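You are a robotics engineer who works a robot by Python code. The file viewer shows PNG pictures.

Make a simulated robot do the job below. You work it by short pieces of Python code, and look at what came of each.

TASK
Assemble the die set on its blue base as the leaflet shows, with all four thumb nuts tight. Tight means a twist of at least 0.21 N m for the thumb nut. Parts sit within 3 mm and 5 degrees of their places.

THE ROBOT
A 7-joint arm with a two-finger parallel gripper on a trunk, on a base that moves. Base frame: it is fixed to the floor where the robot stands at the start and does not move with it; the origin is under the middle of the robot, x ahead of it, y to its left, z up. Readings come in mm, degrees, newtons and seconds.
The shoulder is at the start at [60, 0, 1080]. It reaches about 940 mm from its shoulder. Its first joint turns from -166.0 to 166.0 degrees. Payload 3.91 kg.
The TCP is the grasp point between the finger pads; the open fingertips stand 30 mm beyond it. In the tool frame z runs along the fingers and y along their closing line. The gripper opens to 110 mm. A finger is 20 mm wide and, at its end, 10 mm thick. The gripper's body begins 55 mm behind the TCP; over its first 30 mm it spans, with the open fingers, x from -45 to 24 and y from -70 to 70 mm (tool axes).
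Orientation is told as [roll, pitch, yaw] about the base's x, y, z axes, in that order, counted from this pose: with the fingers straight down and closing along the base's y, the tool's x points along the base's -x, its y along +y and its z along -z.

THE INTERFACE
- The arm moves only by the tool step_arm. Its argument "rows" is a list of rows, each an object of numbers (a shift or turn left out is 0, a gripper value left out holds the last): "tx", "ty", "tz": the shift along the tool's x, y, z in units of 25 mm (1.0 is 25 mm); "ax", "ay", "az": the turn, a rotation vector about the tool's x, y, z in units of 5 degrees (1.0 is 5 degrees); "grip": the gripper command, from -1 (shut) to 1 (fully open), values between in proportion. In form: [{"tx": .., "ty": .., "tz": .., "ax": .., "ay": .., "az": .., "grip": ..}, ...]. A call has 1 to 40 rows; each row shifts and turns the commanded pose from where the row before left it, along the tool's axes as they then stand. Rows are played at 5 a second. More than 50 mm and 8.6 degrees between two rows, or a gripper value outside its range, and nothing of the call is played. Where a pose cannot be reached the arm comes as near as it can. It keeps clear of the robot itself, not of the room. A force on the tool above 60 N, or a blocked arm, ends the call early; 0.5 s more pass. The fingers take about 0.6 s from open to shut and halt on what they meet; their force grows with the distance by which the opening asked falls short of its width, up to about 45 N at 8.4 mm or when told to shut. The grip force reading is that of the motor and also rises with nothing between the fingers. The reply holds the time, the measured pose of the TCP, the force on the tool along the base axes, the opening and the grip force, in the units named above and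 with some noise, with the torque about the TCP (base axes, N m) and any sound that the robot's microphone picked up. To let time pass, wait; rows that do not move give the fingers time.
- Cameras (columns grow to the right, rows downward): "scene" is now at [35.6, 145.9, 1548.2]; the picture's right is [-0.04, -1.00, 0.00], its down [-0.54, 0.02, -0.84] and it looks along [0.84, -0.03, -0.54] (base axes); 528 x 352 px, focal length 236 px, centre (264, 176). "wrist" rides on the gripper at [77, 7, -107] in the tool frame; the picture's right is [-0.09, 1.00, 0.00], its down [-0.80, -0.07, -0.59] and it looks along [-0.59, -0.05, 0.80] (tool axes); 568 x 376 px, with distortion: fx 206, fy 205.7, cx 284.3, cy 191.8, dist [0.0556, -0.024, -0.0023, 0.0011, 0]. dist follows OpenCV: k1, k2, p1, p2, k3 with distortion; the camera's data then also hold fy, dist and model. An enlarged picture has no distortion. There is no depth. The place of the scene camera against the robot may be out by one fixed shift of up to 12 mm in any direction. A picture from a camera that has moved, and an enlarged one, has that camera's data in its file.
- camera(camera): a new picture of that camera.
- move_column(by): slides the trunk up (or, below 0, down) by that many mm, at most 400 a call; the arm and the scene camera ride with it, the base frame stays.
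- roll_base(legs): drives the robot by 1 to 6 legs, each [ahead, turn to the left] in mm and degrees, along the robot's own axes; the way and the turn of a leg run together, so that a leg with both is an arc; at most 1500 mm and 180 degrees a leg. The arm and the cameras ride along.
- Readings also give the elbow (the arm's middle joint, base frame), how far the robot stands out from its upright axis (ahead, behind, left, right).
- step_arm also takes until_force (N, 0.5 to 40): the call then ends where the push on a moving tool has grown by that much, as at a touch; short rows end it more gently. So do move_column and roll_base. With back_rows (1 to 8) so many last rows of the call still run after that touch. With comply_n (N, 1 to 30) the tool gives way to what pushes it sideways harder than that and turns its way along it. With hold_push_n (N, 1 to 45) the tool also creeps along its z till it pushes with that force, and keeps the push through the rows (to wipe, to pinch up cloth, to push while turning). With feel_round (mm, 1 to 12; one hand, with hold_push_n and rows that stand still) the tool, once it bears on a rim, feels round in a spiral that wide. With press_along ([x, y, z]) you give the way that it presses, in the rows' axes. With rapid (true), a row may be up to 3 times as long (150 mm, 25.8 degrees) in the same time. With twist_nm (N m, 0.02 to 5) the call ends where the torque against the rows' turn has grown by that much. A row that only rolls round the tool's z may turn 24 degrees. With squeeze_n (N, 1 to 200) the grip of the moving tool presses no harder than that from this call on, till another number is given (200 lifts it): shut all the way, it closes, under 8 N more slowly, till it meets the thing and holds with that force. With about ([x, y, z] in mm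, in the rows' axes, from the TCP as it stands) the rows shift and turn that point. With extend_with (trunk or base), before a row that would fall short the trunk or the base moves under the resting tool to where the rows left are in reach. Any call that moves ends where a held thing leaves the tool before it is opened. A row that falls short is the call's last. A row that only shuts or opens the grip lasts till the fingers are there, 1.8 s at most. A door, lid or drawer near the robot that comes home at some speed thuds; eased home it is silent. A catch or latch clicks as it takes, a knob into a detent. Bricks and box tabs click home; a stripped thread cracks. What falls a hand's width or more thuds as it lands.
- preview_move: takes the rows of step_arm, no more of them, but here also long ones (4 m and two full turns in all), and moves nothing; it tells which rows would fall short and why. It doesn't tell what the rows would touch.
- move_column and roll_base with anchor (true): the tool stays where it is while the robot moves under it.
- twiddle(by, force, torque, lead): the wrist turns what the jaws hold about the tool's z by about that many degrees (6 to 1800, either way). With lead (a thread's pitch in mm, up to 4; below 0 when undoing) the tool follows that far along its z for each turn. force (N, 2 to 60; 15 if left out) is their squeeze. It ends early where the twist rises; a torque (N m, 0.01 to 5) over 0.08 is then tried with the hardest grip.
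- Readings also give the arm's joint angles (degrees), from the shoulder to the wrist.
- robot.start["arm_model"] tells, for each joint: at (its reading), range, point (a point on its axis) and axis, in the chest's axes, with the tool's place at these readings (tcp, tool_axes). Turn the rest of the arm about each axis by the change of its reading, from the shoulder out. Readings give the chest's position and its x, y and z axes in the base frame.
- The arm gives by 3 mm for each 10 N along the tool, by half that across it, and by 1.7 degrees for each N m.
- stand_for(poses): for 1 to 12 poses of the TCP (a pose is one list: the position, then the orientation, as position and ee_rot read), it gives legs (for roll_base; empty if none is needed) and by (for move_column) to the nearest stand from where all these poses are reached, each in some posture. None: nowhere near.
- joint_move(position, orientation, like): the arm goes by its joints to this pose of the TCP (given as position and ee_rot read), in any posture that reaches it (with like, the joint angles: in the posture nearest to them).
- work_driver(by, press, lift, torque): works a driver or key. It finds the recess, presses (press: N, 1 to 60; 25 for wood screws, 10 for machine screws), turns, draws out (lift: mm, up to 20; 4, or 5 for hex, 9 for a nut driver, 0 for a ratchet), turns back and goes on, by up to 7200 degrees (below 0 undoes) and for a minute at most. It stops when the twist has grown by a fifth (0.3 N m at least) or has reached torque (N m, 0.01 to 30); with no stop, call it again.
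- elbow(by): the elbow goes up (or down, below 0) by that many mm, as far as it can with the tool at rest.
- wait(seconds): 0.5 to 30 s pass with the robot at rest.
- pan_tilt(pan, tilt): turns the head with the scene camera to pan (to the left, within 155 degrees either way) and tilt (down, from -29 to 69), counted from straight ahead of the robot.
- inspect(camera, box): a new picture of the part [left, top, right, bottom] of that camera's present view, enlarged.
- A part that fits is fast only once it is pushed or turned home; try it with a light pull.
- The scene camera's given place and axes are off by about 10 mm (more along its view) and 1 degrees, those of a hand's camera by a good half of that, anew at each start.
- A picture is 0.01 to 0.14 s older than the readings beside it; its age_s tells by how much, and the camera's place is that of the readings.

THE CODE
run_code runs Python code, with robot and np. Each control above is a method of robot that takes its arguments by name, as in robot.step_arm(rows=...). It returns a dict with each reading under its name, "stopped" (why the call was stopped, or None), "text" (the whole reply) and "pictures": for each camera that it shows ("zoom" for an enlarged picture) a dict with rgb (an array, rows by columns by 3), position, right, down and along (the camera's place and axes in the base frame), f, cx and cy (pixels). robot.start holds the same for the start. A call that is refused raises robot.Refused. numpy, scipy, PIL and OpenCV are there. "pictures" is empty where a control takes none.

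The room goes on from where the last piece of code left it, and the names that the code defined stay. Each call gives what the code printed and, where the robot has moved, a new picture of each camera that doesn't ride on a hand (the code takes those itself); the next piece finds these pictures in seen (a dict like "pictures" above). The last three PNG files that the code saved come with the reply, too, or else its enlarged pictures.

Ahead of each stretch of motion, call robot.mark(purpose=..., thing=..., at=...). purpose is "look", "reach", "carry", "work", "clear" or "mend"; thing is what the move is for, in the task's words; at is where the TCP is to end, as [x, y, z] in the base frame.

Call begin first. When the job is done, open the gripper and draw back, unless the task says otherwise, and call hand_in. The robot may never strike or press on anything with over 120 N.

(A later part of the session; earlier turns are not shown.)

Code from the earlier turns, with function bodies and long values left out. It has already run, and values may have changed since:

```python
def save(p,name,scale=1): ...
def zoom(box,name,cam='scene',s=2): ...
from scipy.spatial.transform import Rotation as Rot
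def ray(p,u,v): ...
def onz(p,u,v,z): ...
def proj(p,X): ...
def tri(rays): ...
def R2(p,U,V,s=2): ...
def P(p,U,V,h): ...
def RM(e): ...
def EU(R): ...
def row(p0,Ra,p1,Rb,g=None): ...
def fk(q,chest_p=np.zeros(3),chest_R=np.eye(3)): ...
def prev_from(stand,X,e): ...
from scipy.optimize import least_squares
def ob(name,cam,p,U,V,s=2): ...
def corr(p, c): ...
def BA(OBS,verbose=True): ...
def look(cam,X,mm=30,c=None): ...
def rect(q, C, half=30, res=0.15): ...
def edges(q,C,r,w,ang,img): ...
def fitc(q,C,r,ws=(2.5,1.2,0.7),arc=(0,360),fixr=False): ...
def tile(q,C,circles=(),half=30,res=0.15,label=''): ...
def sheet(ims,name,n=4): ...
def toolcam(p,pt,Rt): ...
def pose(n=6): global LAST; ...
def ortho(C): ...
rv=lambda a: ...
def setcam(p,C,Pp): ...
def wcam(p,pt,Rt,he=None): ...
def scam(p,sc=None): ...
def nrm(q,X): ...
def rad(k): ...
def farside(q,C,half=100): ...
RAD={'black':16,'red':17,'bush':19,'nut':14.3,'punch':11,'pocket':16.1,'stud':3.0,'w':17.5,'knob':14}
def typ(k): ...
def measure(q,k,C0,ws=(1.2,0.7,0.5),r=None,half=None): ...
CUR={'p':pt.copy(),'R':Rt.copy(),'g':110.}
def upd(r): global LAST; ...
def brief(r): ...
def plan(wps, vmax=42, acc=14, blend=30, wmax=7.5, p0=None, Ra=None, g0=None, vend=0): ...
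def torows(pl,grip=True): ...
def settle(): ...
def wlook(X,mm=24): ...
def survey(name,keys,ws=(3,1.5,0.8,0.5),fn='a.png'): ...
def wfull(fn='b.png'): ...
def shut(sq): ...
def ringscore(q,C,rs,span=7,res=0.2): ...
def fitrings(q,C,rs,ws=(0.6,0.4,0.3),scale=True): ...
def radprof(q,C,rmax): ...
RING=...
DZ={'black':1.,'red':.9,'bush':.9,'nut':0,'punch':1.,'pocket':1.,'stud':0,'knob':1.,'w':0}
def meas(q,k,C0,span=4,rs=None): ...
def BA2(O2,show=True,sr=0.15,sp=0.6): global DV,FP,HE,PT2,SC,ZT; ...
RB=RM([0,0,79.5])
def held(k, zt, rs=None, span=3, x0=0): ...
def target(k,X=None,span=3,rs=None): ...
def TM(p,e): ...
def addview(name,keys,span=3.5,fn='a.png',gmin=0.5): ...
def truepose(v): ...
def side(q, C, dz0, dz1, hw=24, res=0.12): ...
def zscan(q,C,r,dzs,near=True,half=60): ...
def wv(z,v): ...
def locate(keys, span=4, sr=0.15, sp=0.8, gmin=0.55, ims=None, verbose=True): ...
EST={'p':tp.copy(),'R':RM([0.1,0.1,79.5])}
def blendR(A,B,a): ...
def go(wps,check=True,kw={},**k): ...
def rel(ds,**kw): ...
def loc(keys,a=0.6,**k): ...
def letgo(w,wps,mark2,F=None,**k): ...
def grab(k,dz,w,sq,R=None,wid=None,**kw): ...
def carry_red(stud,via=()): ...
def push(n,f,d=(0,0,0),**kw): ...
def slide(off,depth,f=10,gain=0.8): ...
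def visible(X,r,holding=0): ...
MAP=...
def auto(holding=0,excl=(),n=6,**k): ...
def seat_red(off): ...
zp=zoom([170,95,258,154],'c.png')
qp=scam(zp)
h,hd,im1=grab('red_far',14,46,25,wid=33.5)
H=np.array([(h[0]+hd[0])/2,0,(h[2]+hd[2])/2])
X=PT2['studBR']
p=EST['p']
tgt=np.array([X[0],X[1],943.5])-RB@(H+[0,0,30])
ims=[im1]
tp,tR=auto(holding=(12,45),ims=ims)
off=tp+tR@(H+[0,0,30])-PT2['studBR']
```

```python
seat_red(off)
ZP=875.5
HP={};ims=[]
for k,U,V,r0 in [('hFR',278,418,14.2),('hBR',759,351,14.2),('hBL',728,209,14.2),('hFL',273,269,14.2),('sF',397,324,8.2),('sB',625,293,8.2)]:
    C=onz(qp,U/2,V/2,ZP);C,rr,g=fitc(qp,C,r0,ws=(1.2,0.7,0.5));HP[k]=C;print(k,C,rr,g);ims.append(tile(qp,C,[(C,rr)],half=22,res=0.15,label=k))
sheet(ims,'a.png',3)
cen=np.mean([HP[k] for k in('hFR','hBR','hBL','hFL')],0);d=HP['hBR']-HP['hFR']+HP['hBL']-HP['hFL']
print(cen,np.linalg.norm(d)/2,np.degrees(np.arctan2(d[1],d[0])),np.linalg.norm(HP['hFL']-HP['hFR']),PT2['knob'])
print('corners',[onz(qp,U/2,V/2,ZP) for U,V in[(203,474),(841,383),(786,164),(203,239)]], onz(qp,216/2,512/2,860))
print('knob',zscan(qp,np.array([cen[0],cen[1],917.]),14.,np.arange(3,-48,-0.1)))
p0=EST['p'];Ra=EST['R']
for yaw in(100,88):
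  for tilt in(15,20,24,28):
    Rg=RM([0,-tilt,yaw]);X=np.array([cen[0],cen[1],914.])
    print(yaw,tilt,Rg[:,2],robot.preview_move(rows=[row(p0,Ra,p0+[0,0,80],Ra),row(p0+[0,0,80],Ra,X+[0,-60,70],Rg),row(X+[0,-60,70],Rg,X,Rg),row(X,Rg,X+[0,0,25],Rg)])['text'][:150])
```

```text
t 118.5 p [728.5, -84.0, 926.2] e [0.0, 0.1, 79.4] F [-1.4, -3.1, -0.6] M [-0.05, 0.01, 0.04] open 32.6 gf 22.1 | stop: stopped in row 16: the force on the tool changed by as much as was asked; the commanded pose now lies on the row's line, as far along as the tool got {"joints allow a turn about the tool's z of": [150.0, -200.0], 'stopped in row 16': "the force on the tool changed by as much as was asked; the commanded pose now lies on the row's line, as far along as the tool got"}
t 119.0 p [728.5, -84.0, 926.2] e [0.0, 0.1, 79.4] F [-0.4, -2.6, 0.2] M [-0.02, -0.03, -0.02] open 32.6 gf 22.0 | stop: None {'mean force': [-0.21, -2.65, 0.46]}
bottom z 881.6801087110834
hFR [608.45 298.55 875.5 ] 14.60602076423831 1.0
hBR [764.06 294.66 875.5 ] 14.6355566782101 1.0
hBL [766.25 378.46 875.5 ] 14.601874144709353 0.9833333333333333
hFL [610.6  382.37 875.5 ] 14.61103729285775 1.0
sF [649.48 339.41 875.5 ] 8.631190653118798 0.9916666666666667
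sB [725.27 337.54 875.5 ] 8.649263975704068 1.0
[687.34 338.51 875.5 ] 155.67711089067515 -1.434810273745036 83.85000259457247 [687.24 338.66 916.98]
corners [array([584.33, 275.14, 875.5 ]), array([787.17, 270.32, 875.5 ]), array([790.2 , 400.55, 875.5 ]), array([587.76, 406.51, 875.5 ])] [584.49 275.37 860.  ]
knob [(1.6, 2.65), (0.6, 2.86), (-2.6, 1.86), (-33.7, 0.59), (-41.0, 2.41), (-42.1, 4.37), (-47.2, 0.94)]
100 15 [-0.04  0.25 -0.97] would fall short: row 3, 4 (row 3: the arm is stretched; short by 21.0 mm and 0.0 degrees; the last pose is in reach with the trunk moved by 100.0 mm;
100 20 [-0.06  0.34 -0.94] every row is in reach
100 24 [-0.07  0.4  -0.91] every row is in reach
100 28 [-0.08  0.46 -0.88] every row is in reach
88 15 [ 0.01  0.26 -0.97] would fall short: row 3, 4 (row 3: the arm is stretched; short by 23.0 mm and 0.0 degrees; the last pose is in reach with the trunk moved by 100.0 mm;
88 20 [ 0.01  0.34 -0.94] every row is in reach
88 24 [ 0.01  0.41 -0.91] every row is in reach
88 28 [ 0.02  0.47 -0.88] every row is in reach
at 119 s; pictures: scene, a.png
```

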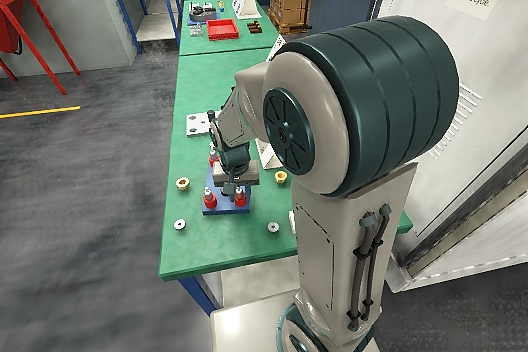

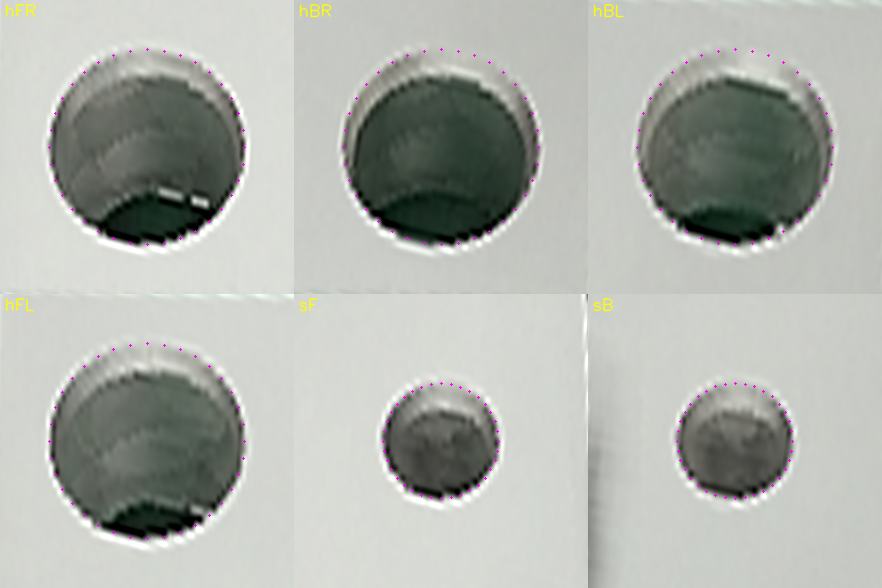

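```python
RAD['hole']=14.6;RING['hole']=[14.6];DZ['hole']=0;RAD['small']=8.6;RING['small']=[8.6];DZ['small']=0
for k in('FR','BR','BL','FL'): PT2['hole'+k]=HP['h'+k]
RG=RM([0,-21,100]);G=np.array([cen[0],cen[1],899.]);TG=G-14*RG[:,2];print(TG)
p=EST['p']
letgo(46,[([p[0],p[1],1005],RB),([700,170,1010],RM([0,-14,95])),(TG+[3,-16,46],RG,54)],('fourth red spacer','top plate by its knob',TG),blend=24)
brief(settle())
ims=[];tp,tR=loc(['holeFR','holeBR','holeFL','holeBL','knob'],ims=ims,gmin=0.7);sheet(ims,'a.png');wfull();
```

```text
[688.21 333.57 912.07]
t 119.6 p [726.6, -83.1, 927.0] e [0.0, 0.0, 79.4] F [0.3, 0.1, 0.0] M [-0.01, 0.01, 0.0] open 46.0 gf 0.1 | stop: None {'mean force': [0.29, -1.2, 0.0], "joints allow a turn about the tool's z of": [150.0, -200.0]}
t 123.3 p [690.6, 318.0, 955.4] e [0.1, -20.7, 100.0] F [0.8, -0.4, -0.7] M [0.02, 0.02, -0.02] open 52.8 gf 0.0 | stop: None {"joints allow a turn about the tool's z of": [190.0, -180.0]}
   rows 15 miss [-0.61  0.43 -2.67] [-0.31  0.04  0.04]
t 123.8 p [690.6, 318.3, 955.5] e [0.1, -20.7, 100.0] F [-0.2, -0.4, 0.1] M [-0.01, -0.01, 0.03] open 52.8 gf 0.1 | stop: None {'mean force': [-0.07, 0.42, -0.28]}
   seen [('holeFR', [-0.8, 2.1], 1.006, 0.95), ('holeBR', [-0.6, 1.6], 1.008, 0.93), ('holeBL', [-0.4, 1.6], 1.006, 0.8), ('knob', [-0.6, 2.0], 0.986, 0.84)] res [ 0.3 -0.2  0.   0.1 -0.   0.5 -0.4 -0.4] true-read [ 0.46 -1.63 -0.12]
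   true-est [-0.06 -0.97 -2.29]
at 124 s; pictures: scene, a.png, b.png
```

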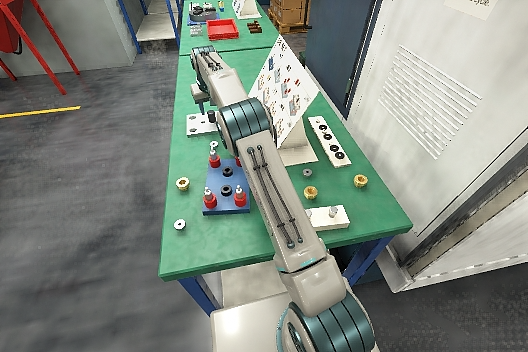

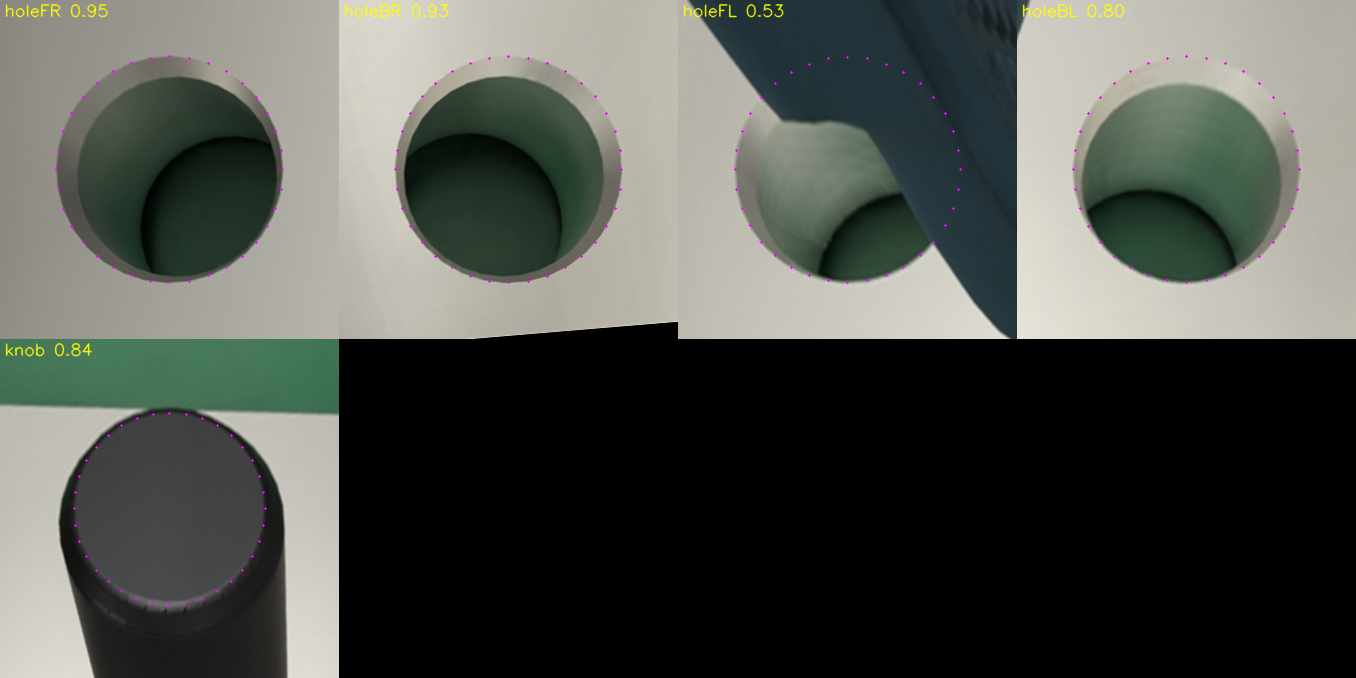

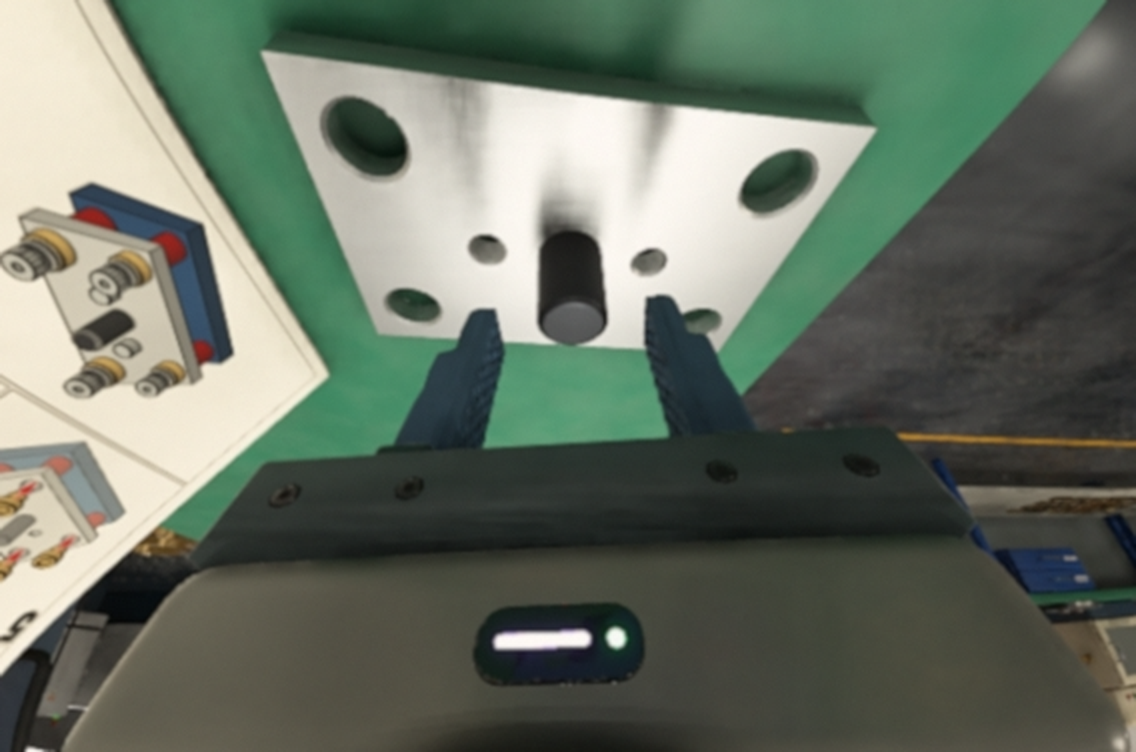

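```python
go([(TG+[0,0,0.7],RG,46)],vmax=20,acc=8)
shut(200);brief(settle())
PL={'hole1':[78,42,0],'hole2':[-78,42,0],'hole3':[-78,-42,0],'hole4':[78,-42,0],'small1':[38,0,0],'small2':[-38,0,0]}
def platepose(Tp,TR,ims=None,span=4,sr=3.):
    # Tp,TR: guess of the plate (top face centre) in tool axes
    obs=[]
    for k,v in PL.items():
        v=np.array(v,float);Xw=CUR['p']+CUR['R']@(Tp+TR@v)
        z=wlook(Xw)
        if z is None: continue
        q=wcam(z,-TR.T@Tp,TR.T);C,s,g=meas(q,k,v,span=span)
        if ims is not None: ims.append(tile(q,C,[(C,RING[typ(k)][0]*s)],half=22,res=0.15,label='%s %.2f'%(k,g)))
        if g>0.72: obs.append((k,v,nrm(q,C),g))
    q0=wcam({},np.zeros(3),np.eye(3))
    def f(x): return np.concatenate([x[:3]/sr,x[3:]/4]+[(nrm(q0,Tp+x[3:]+TR@rv(x[:3])@v)-n)/0.0008 for k,v,n,g in obs])
    s=least_squares(f,np.zeros(6));print('   plate',[(k,round(g,2)) for k,v,n,g in obs],'change',s.x,'res',s.fun[6:].round(1))
    return Tp+s.x[3:],TR@rv(s.x[:3])
Rp=rv([0,0,-1.43]);Tp=RG.T@(cen-TG);TR=RG.T@Rp
ims=[];Tp,TR=platepose(Tp,TR,ims);sheet(ims,'a.png',3);wfull()
print(CUR['p']+CUR['R']@Tp,np.degrees(Rot.from_matrix(CUR['R']@TR).as_rotvec()))
```

```text
t 125.4 p [686.3, 335.1, 915.3] e [-0.1, -21.2, 100.2] F [-0.1, 0.4, 0.3] M [-0.03, -0.03, 0.0] open 46.2 gf 0.0 | stop: None {"joints allow a turn about the tool's z of": [180.0, -180.0]}
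   rows 5 miss [-1.91  1.53  2.53] [ 0.21 -0.06  0.16]
t 126.0 p [686.2, 335.2, 915.1] e [-0.1, -21.2, 100.2] F [0.6, -1.2, 0.1] M [0.08, 0.03, -0.04] open 29.2 gf 45.0 | stop: None {'mean force': [0.14, -1.02, 0.22], "joints allow a turn about the tool's z of": [180.0, -180.0]}
t 126.5 p [686.2, 335.2, 915.1] e [-0.1, -21.2, 100.2] F [0.8, -0.5, 0.1] M [0.04, 0.05, 0.03] open 29.2 gf 45.0 | stop: None {'mean force': [0.45, -1.85, 0.26]}
   plate [('hole1', 0.96), ('hole2', 0.87), ('hole3', 0.87), ('hole4', 0.85), ('small1', 0.9), ('small2', 0.99)] change [-0.16  0.03 -0.3   1.29  0.03  2.09] res [ 0.  -0.  -0.  -0.1 -0.1 -0.   0.   0.  -0.2 -0.1  0.3  0.2]
[685.41 339.83 876.13] [ 0.06 -0.02 -1.57]
at 127 s; pictures: scene, a.png, b.png
```

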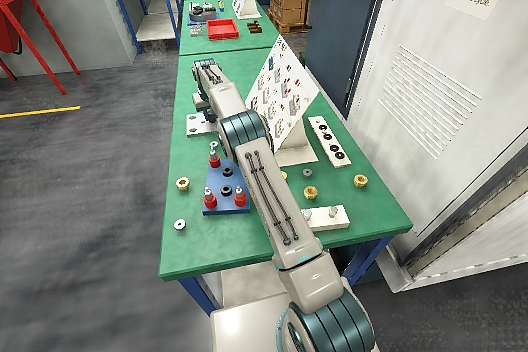

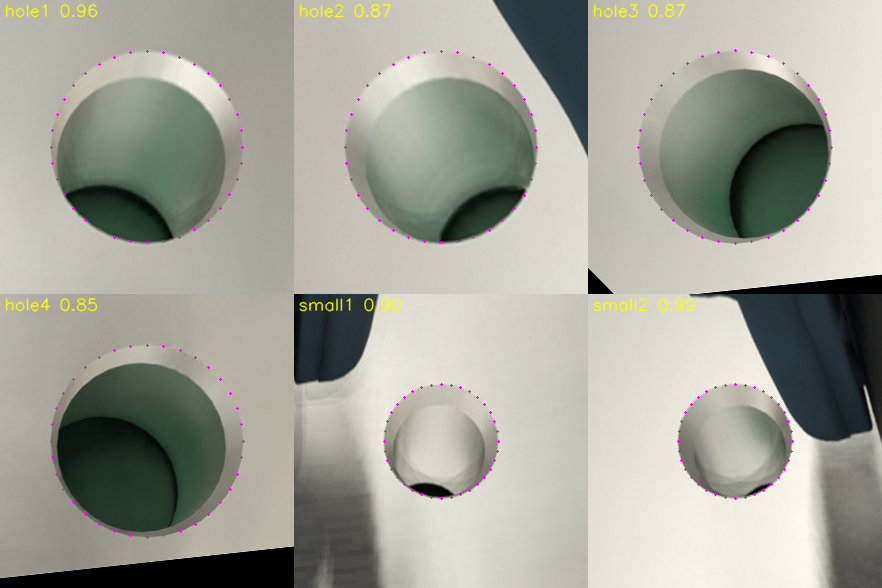

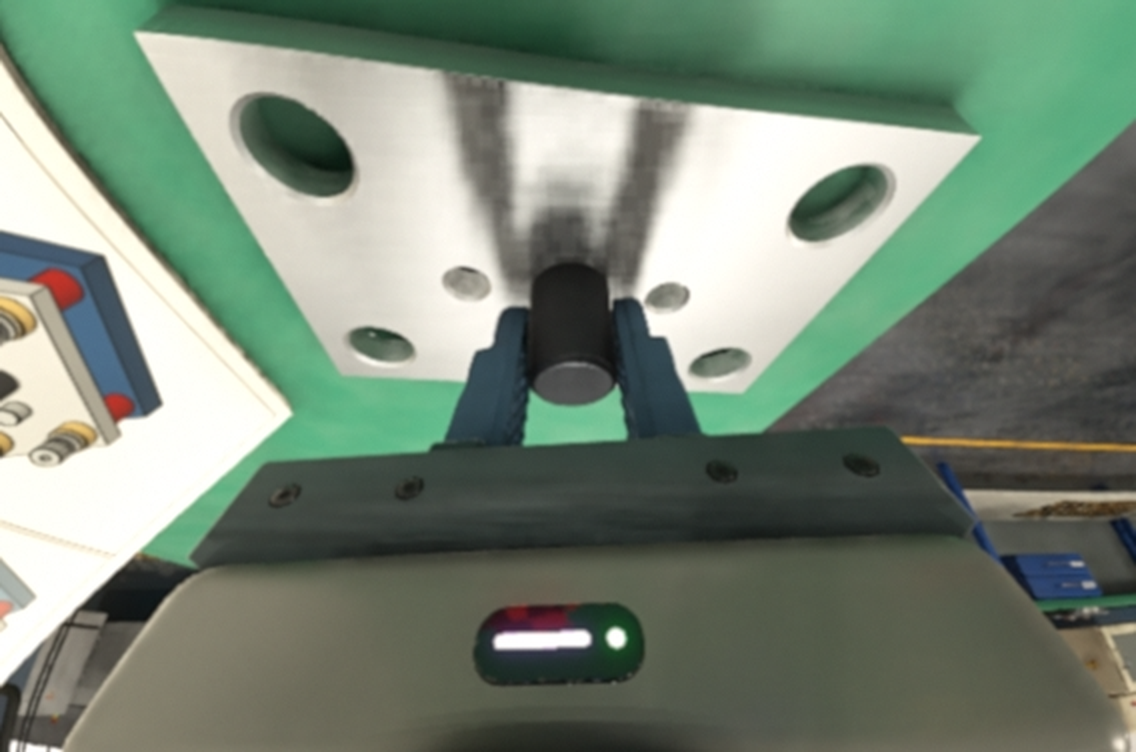

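```python
BC=np.mean([PT2['stud'+k] for k in('BL','BR','FL','FR')],0);d=PT2['studBL']-PT2['studBR']+PT2['studFL']-PT2['studFR'];BY=np.degrees(np.arctan2(d[1],d[0]));print(BC,BY)
RPT=rv([0,0,BY]);Rg2=RPT@TR.T;print(EU(Rg2))
def tcp_for(ztop): return np.array([BC[0],BC[1],ztop])-Rg2@Tp
p=EST['p']
robot.mark(purpose='carry',thing='top plate',at=[float(a) for a in tcp_for(927.)])
hov=tcp_for(988.)
go([(p+[0,-3,38],None),([688,235,1030],rv([0,0,18])@RG),(hov+[0,30,8],rv([0,0,-6])@Rg2),(hov,Rg2)],vmax=32,acc=8,wmax=6.5,blend=25)
brief(settle());brief(settle())
ims=[];Tp,TR=platepose(Tp,TR,ims);sheet(ims,'a.png',3);wfull()
print(CUR['p']+CUR['R']@Tp,np.degrees(Rot.from_matrix(CUR['R']@TR@RPT.T).as_rotvec()))
```

```text
[700.48   0.51 954.35] 79.49409640871504
[  -0.07  -21.15 -178.75]
t 130.6 p [704.8, 2.4, 1027.4] e [-0.3, -21.1, -178.9] F [-0.5, -0.6, -13.8] M [0.0, -0.04, -0.02] open 29.2 gf 45.0 | stop: None {"joints allow a turn about the tool's z of": [270.0, -80.0]}
   rows 19 miss [-0.34  1.81  0.43] [ 0.22 -0.04 -0.23]
t 131.1 p [704.7, 2.6, 1027.2] e [-0.2, -21.1, -179.0] F [-0.5, 0.4, -12.6] M [0.01, -0.05, 0.02] open 29.2 gf 44.7 | stop: None {'mean force': [0.18, -0.02, -13.09]}
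t 131.6 p [704.7, 2.3, 1027.2] e [-0.3, -21.1, -179.0] F [0.0, -1.3, -13.4] M [0.02, -0.04, 0.01] open 29.2 gf 44.6 | stop: None {'mean force': [0.06, 0.11, -12.98]}
   plate [('hole1', 0.82), ('hole2', 0.91), ('hole3', 0.82), ('hole4', 1.0), ('small1', 0.95), ('small2', 0.86)] change [-0.03 -0.04  0.02  0.05 -0.02  0.04] res [-0.  -0.2 -0.1  0.2  0.1 -0.1 -0.   0.   0.2  0.3 -0.2 -0.1]
[700.1    2.42 988.17] [ 0.25 -0.08 -0.32]
at 132 s; pictures: scene, a.png, b.png
```

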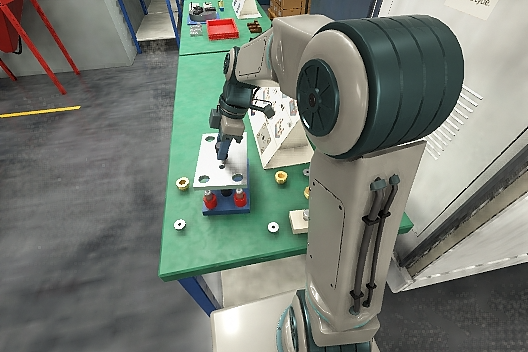

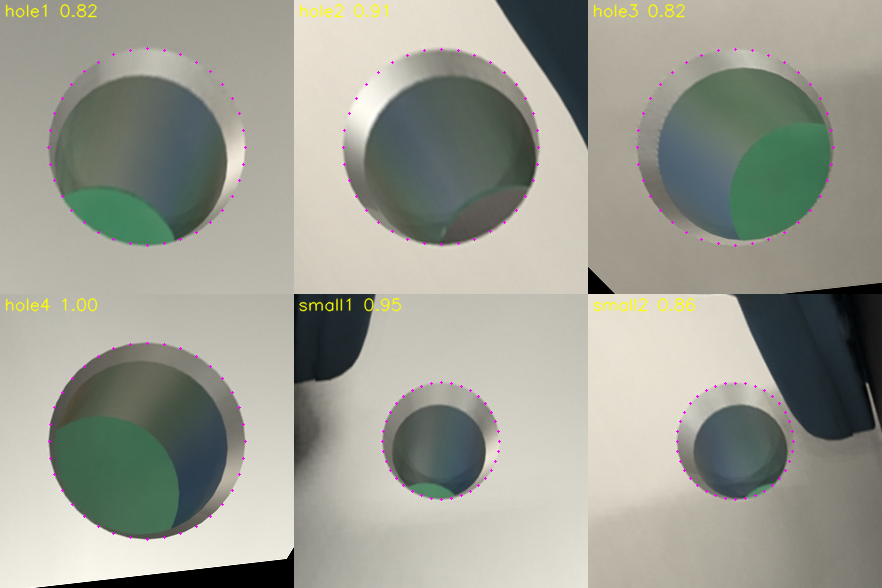

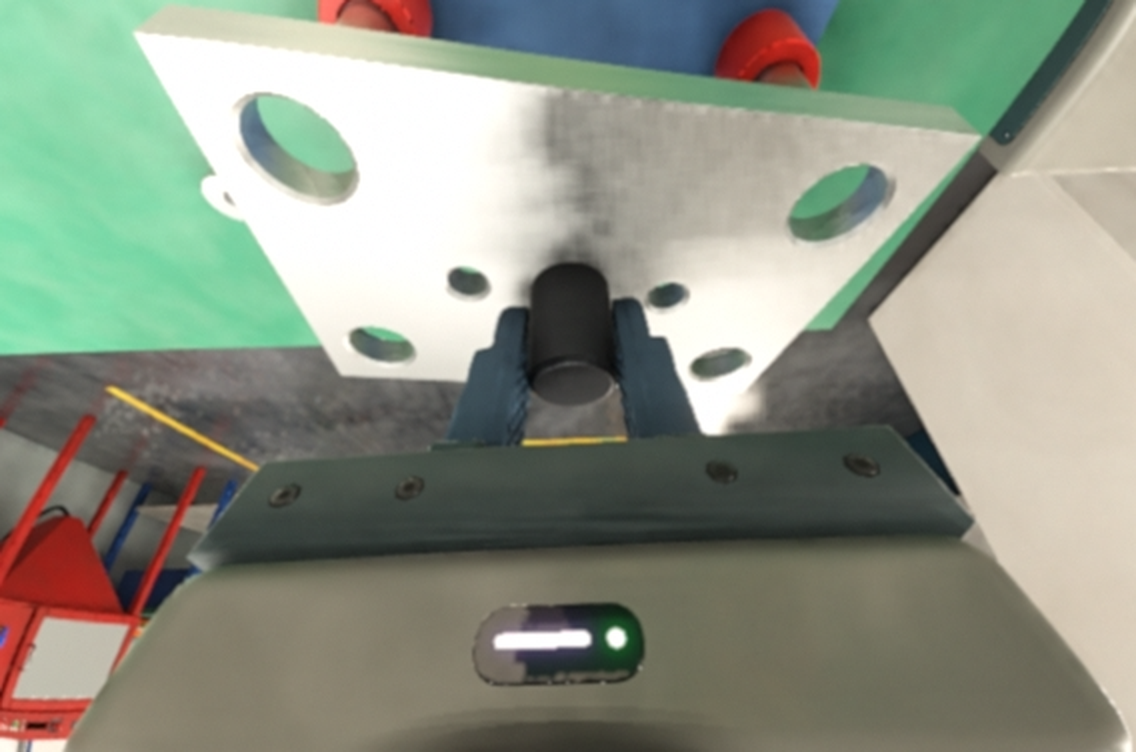

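```python
EST['p']=EST['p']+0.4*(CUR['p']-EST['p'])
go([(tcp_for(956.5),Rg2)],vmax=12,acc=6,kw=dict(until_force=8))
brief(settle())
def plate_off(fn='a.png'):
    ims=[];tp,tR=loc(['studBL','studBR','studFL','studFR'],ims=ims,gmin=0.75,span=4);sheet(ims,fn)
    c=tp+tR@Tp;a=np.degrees(Rot.from_matrix(tR@TR@RPT.T).as_rotvec());print('plate centre off',c-[BC[0],BC[1],0],'rot',a);return c,a
c,a=plate_off();wfull();
```

```text
t 134.0 p [705.6, -0.7, 995.0] e [0.2, -21.2, -178.8] F [-0.6, -0.9, -13.1] M [-0.06, -0.05, -0.01] open 29.2 gf 45.4 | stop: None {"joints allow a turn about the tool's z of": [270.0, -80.0]}
   rows 5 miss [ 0.49 -1.27 -0.53] [-0.25  0.05  0.05]
t 134.6 p [705.6, -0.6, 994.9] e [0.2, -21.2, -178.8] F [-0.1, 0.1, -12.7] M [-0.01, -0.07, 0.03] open 29.2 gf 44.6 | stop: None {'mean force': [0.1, 0.03, -13.4]}
   seen [('studBL', [-0.5, -1.7], 0.996, 1.0), ('studBR', [-0.5, -0.1], 0.986, 0.92), ('studFL', [0.2, -1.6], 0.993, 0.79), ('studFR', [0.2, -0.2], 1.006, 1.0)] res [-0.3  0.1 -0.1 -0.   0.1 -0.2  0.3  0.2] true-read [1.18 0.79 1.12]
   true-est [ 1.59 -0.19  0.57]
plate centre off [  1.68  -0.52 956.99] rot [-0.16 -0.06  0.1 ]
at 135 s; pictures: scene, a.png, b.png
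```

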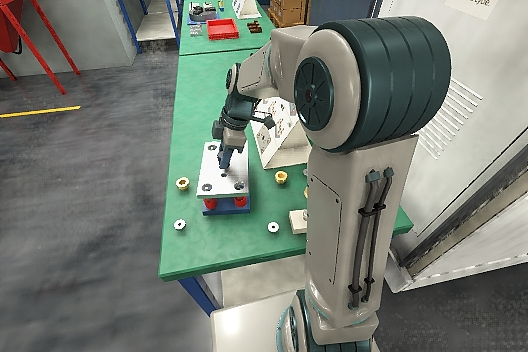

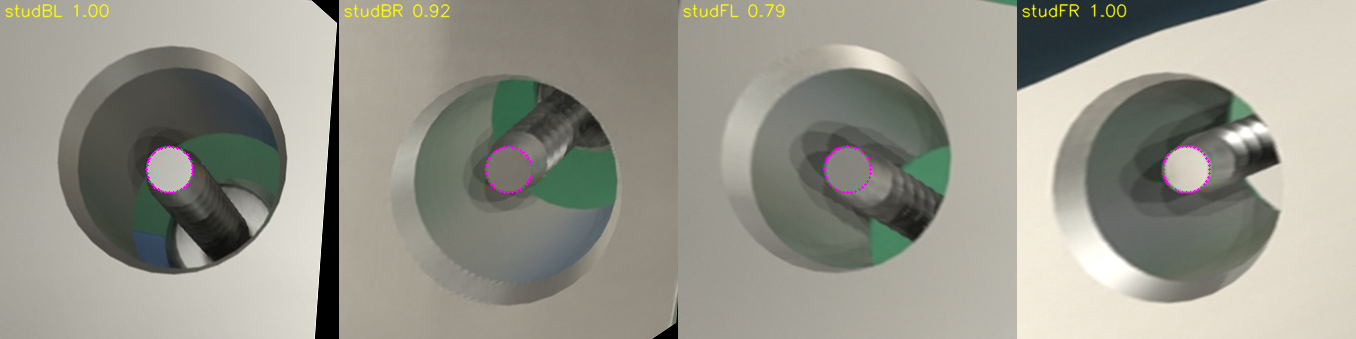

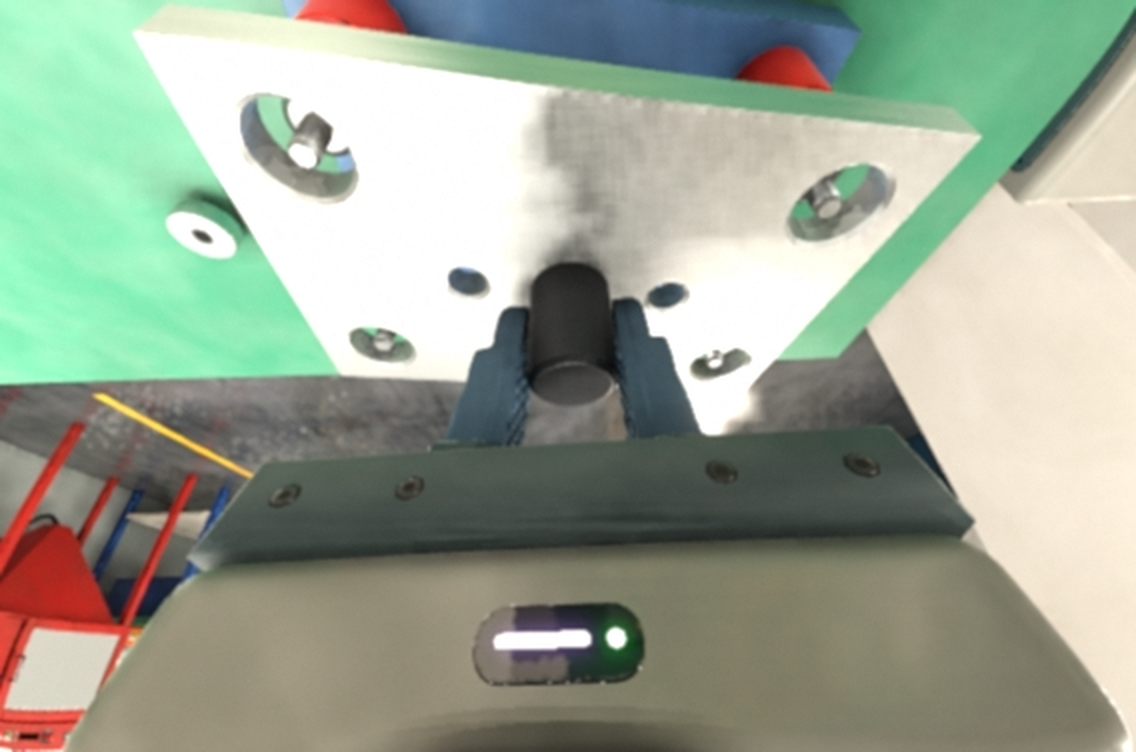

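```python
rel([[-1.4,0.45,-2.5]]+[[0,0,-4.8]]*5,until_force=6);brief(settle())
c,a=plate_off();wfull();
```

```text
t 136.1 p [703.5, -0.1, 969.2] e [0.2, -21.2, -178.8] F [-0.2, -0.1, -13.5] M [0.0, -0.06, -0.01] open 29.2 gf 44.9 | stop: None {"joints allow a turn about the tool's z of": [280.0, -80.0]}
t 136.6 p [703.6, 0.2, 968.9] e [0.2, -21.2, -178.8] F [-0.2, 0.7, -13.3] M [-0.02, -0.07, 0.01] open 29.2 gf 45.2 | stop: None {'mean force': [-0.03, 0.02, -13.21]}
   seen [('studBL', [0.1, -1.1], 0.99, 0.93), ('studBR', [0.0, -0.1], 0.994, 0.85), ('studFL', [0.6, -1.0], 0.994, 0.82), ('studFR', [0.5, -0.0], 1.0, 0.95)] res [-0.3  0.1 -0.2  0.   0.2 -0.2  0.4  0.1] true-read [0.37 0.52 0.54]
   true-est [-0.77  0.01  0.15]
plate centre off [ -1.15  -0.   930.42] rot [-0.18 -0.02  0.14]
at 137 s; pictures: scene, a.png, b.png
```

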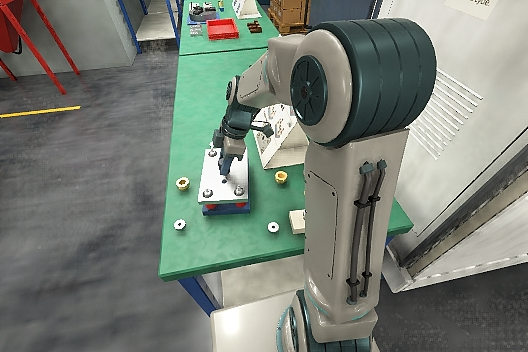

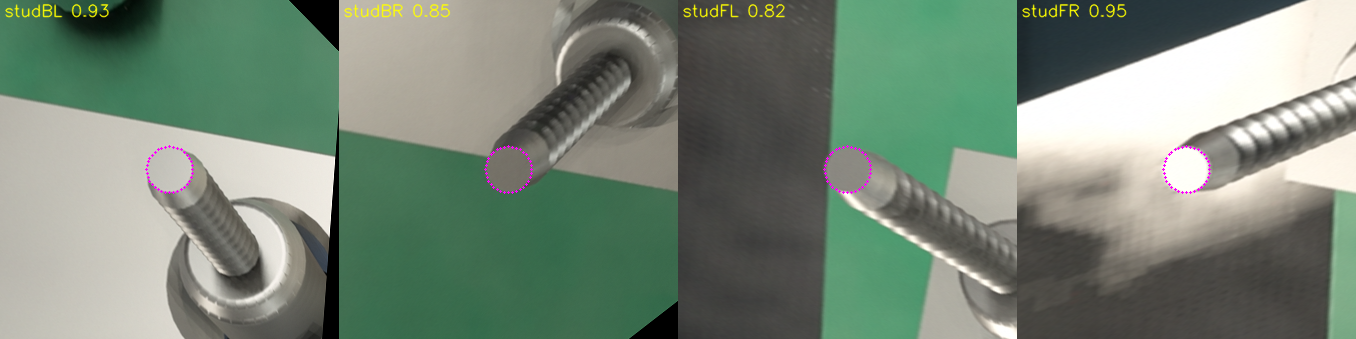

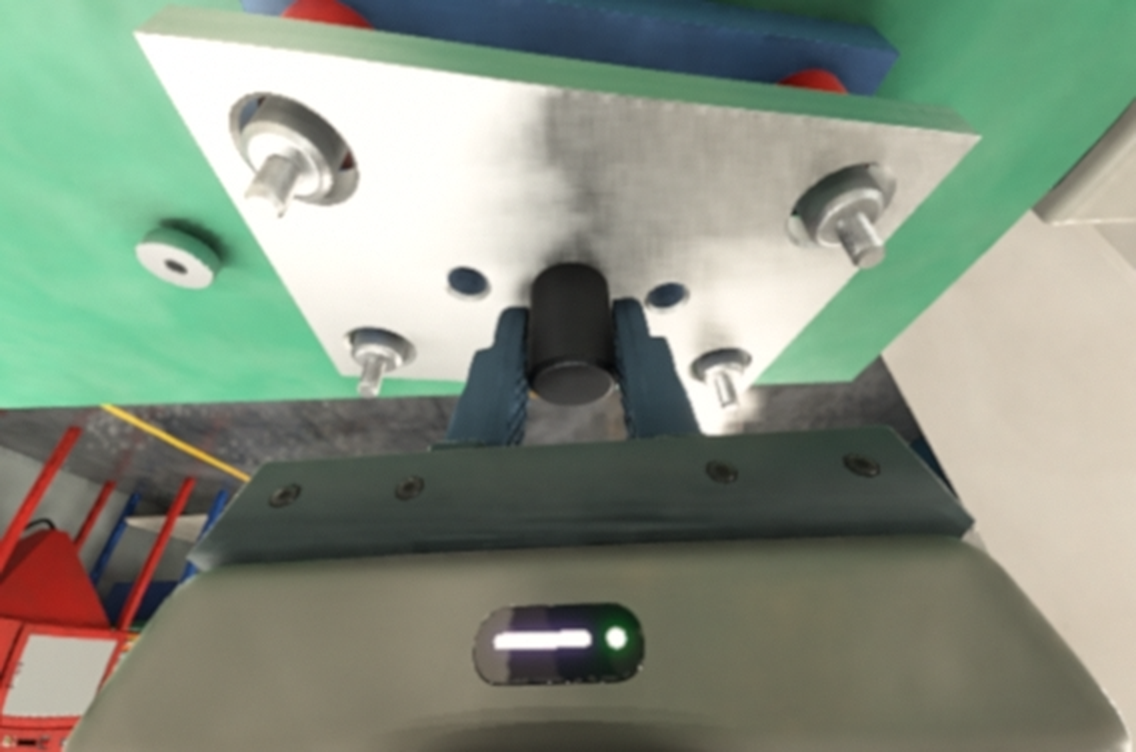

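```python
rel([[0.35,0,-1.5]]);brief(settle())
c,a=plate_off()
```

```text
t 137.1 p [703.4, 0.6, 967.9] e [0.2, -21.2, -178.8] F [0.0, 0.3, -14.3] M [-0.03, -0.05, -0.02] open 29.2 gf 45.4 | stop: None {"joints allow a turn about the tool's z of": [280.0, -80.0]}
t 137.6 p [703.4, 0.4, 968.0] e [0.2, -21.2, -178.8] F [-0.2, -0.1, -13.9] M [0.0, -0.04, -0.02] open 29.2 gf 45.2 | stop: None {'mean force': [-0.06, -0.12, -13.36]}
   seen [('studBL', [-0.5, -1.0], 0.993, 0.93), ('studBR', [-0.7, -0.6], 0.996, 0.89), ('studFL', [-0.4, -0.8], 0.999, 0.8), ('studFR', [-0.6, -0.5], 1.002, 0.98)] res [-0.4 -0.  -0.2 -0.   0.4 -0.1  0.3  0.2] true-read [0.73 0.71 0.17]
   true-est [-0.5   0.39  0.29]
plate centre off [ -0.99   0.39 929.14] rot [-0.18 -0.04  0.12]
at 138 s; pictures: scene, a.png
```

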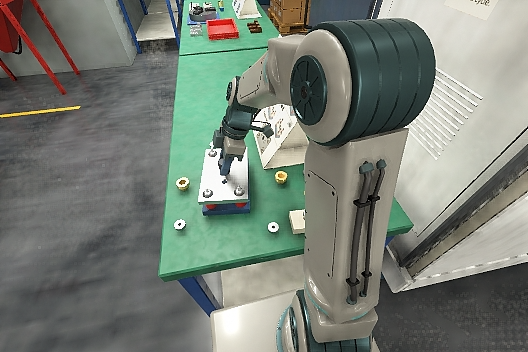

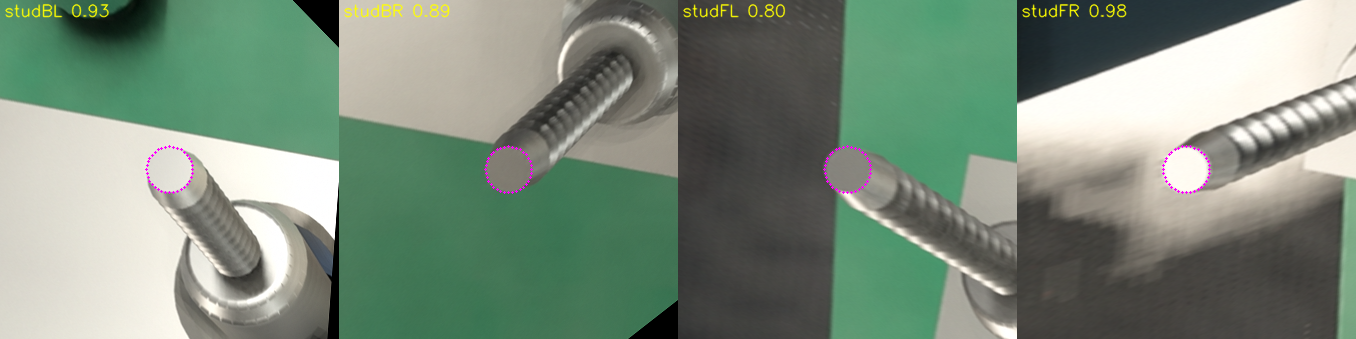

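```python
rel([[0.7,-0.25,-0.8]]);brief(settle())
c,a=plate_off()
```

```text
t 138.1 p [703.4, 1.6, 966.6] e [0.2, -21.2, -178.8] F [-0.1, 0.3, -12.8] M [-0.02, -0.08, 0.01] open 29.2 gf 44.8 | stop: None {"joints allow a turn about the tool's z of": [280.0, -80.0]}
t 138.6 p [703.2, 1.5, 966.7] e [0.2, -21.2, -178.8] F [0.9, 0.6, -13.4] M [0.0, -0.04, -0.01] open 29.2 gf 45.5 | stop: None {'mean force': [-0.01, -0.01, -13.15]}
   seen [('studBL', [-1.8, -0.1], 0.992, 0.93), ('studBR', [-2.0, 0.4], 0.996, 0.87), ('studFL', [-1.6, 0.1], 0.995, 0.82), ('studFR', [-1.9, 0.5], 1.007, 0.99)] res [-0.2 -0.1 -0.1 -0.1  0.2  0.2  0.3  0. ] true-read [ 2.06 -0.24  0.2 ]
   true-est [ 0.23  0.56 -0.35]
plate centre off [  0.15   0.52 927.88] rot [-0.21 -0.04  0.15]
at 139 s; pictures: scene, a.png
```

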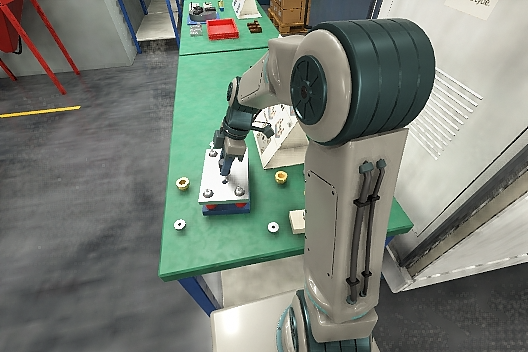

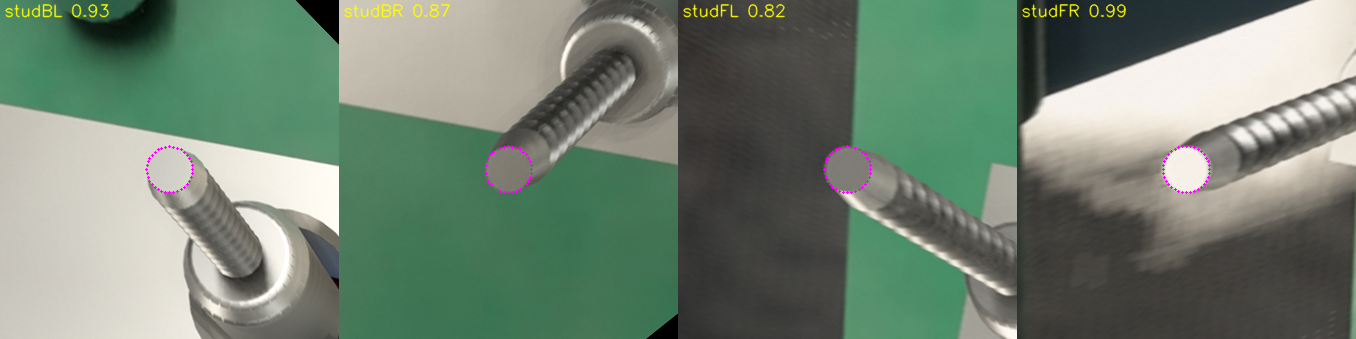

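```python
rel([[0,-0.25,-1.5]]+[[0,0,-1.5]]*3);brief(settle())
c,a=plate_off()
```

```text
t 139.7 p [704.3, 0.5, 965.4] e [0.1, -21.0, -178.7] F [1.7, 2.4, 2.7] M [-0.34, -0.12, 0.1] open 29.2 gf 45.3 | stop: None {"joints allow a turn about the tool's z of": [280.0, -80.0]}
t 140.2 p [704.3, 0.5, 965.3] e [0.1, -21.1, -178.7] F [0.7, 1.9, 1.7] M [0.5, 0.27, -0.07] open 29.2 gf 44.9 | stop: None {'mean force': [0.4, 2.1, 2.47]}
   seen [('studBL', [-0.8, -0.8], 0.984, 0.93), ('studBR', [-0.5, 0.9], 0.99, 0.85), ('studFL', [0.5, -1.1], 0.982, 0.81), ('studFR', [0.9, 1.0], 1.0, 1.0)] res [-0.  -0.4 -0.2 -0.2  0.   0.4  0.3  0.4] true-read [ 1.47 -0.02  1.04]
   true-est [ 0.6  -0.31  5.3 ]
plate centre off [  0.63  -0.2  927.32] rot [-0.11 -0.    0.15]
at 140 s; pictures: scene, a.png
```

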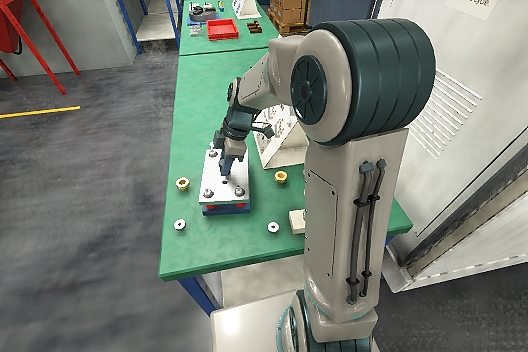

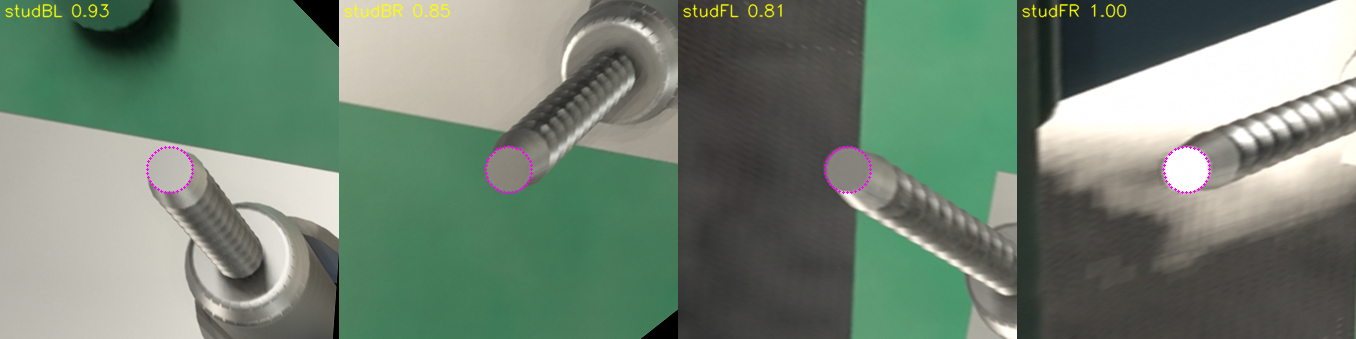

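```python
EST['p']=CUR['p']+[0.7,0,0];X=PT2['bush_f'];p=EST['p']
MAP=[m for m in MAP if not m.startswith('black')]
letgo(50,[(p+[10,0,55],None),([620,15,1025],RM([0,-6,115]),54),([X[0],X[1],1000],RB,56),(X+[0,0,55],RB)],('top plate','brass bushing',X+[0,0,21]),blend=25,wmax=8.2)
brief(settle())
ims=[];tp,tR=auto(ims=ims);sheet(ims,'a.png');wfull();
zh=zoom([120,60,300,230],'c.png')
```

```text
t 141.1 p [703.7, -1.7, 963.7] e [0.1, -21.1, -178.7] F [0.3, -0.5, 0.7] M [-0.03, 0.03, 0.0] open 50.0 gf 0.1 | stop: None {"joints allow a turn about the tool's z of": [280.0, -80.0]}
t 145.2 p [566.1, 30.2, 941.0] e [0.1, -0.4, 79.5] F [-0.3, -0.3, -0.2] M [0.0, 0.0, -0.02] open 55.6 gf 0.0 | stop: None {"joints allow a turn about the tool's z of": [180.0, -260.0]}
   rows 19 miss [-1.62 -0.19 -0.74] [0.41 0.03 0.  ]
t 145.7 p [566.2, 30.2, 941.3] e [0.1, -0.3, 79.5] F [0.0, 0.1, 0.4] M [-0.02, -0.02, 0.04] open 55.6 gf 0.0 | stop: None {'mean force': [-0.12, 0.04, -0.08]}
   seen [('bush_f', [-1.4, -0.2], 1.005, 1.0), ('studFR', [-1.3, -0.1], 0.99, 0.91), ('studBL', [-1.2, -0.3], 0.992, 0.91)] res [-0.6  0.8 -0.1 -0.3  0.4 -0. ] true-read [ 1.21  0.08 -0.02]
   true-est [-0.07 -0.08 -0.35]
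at 146 s; pictures: scene, a.png, b.png, c.png
```

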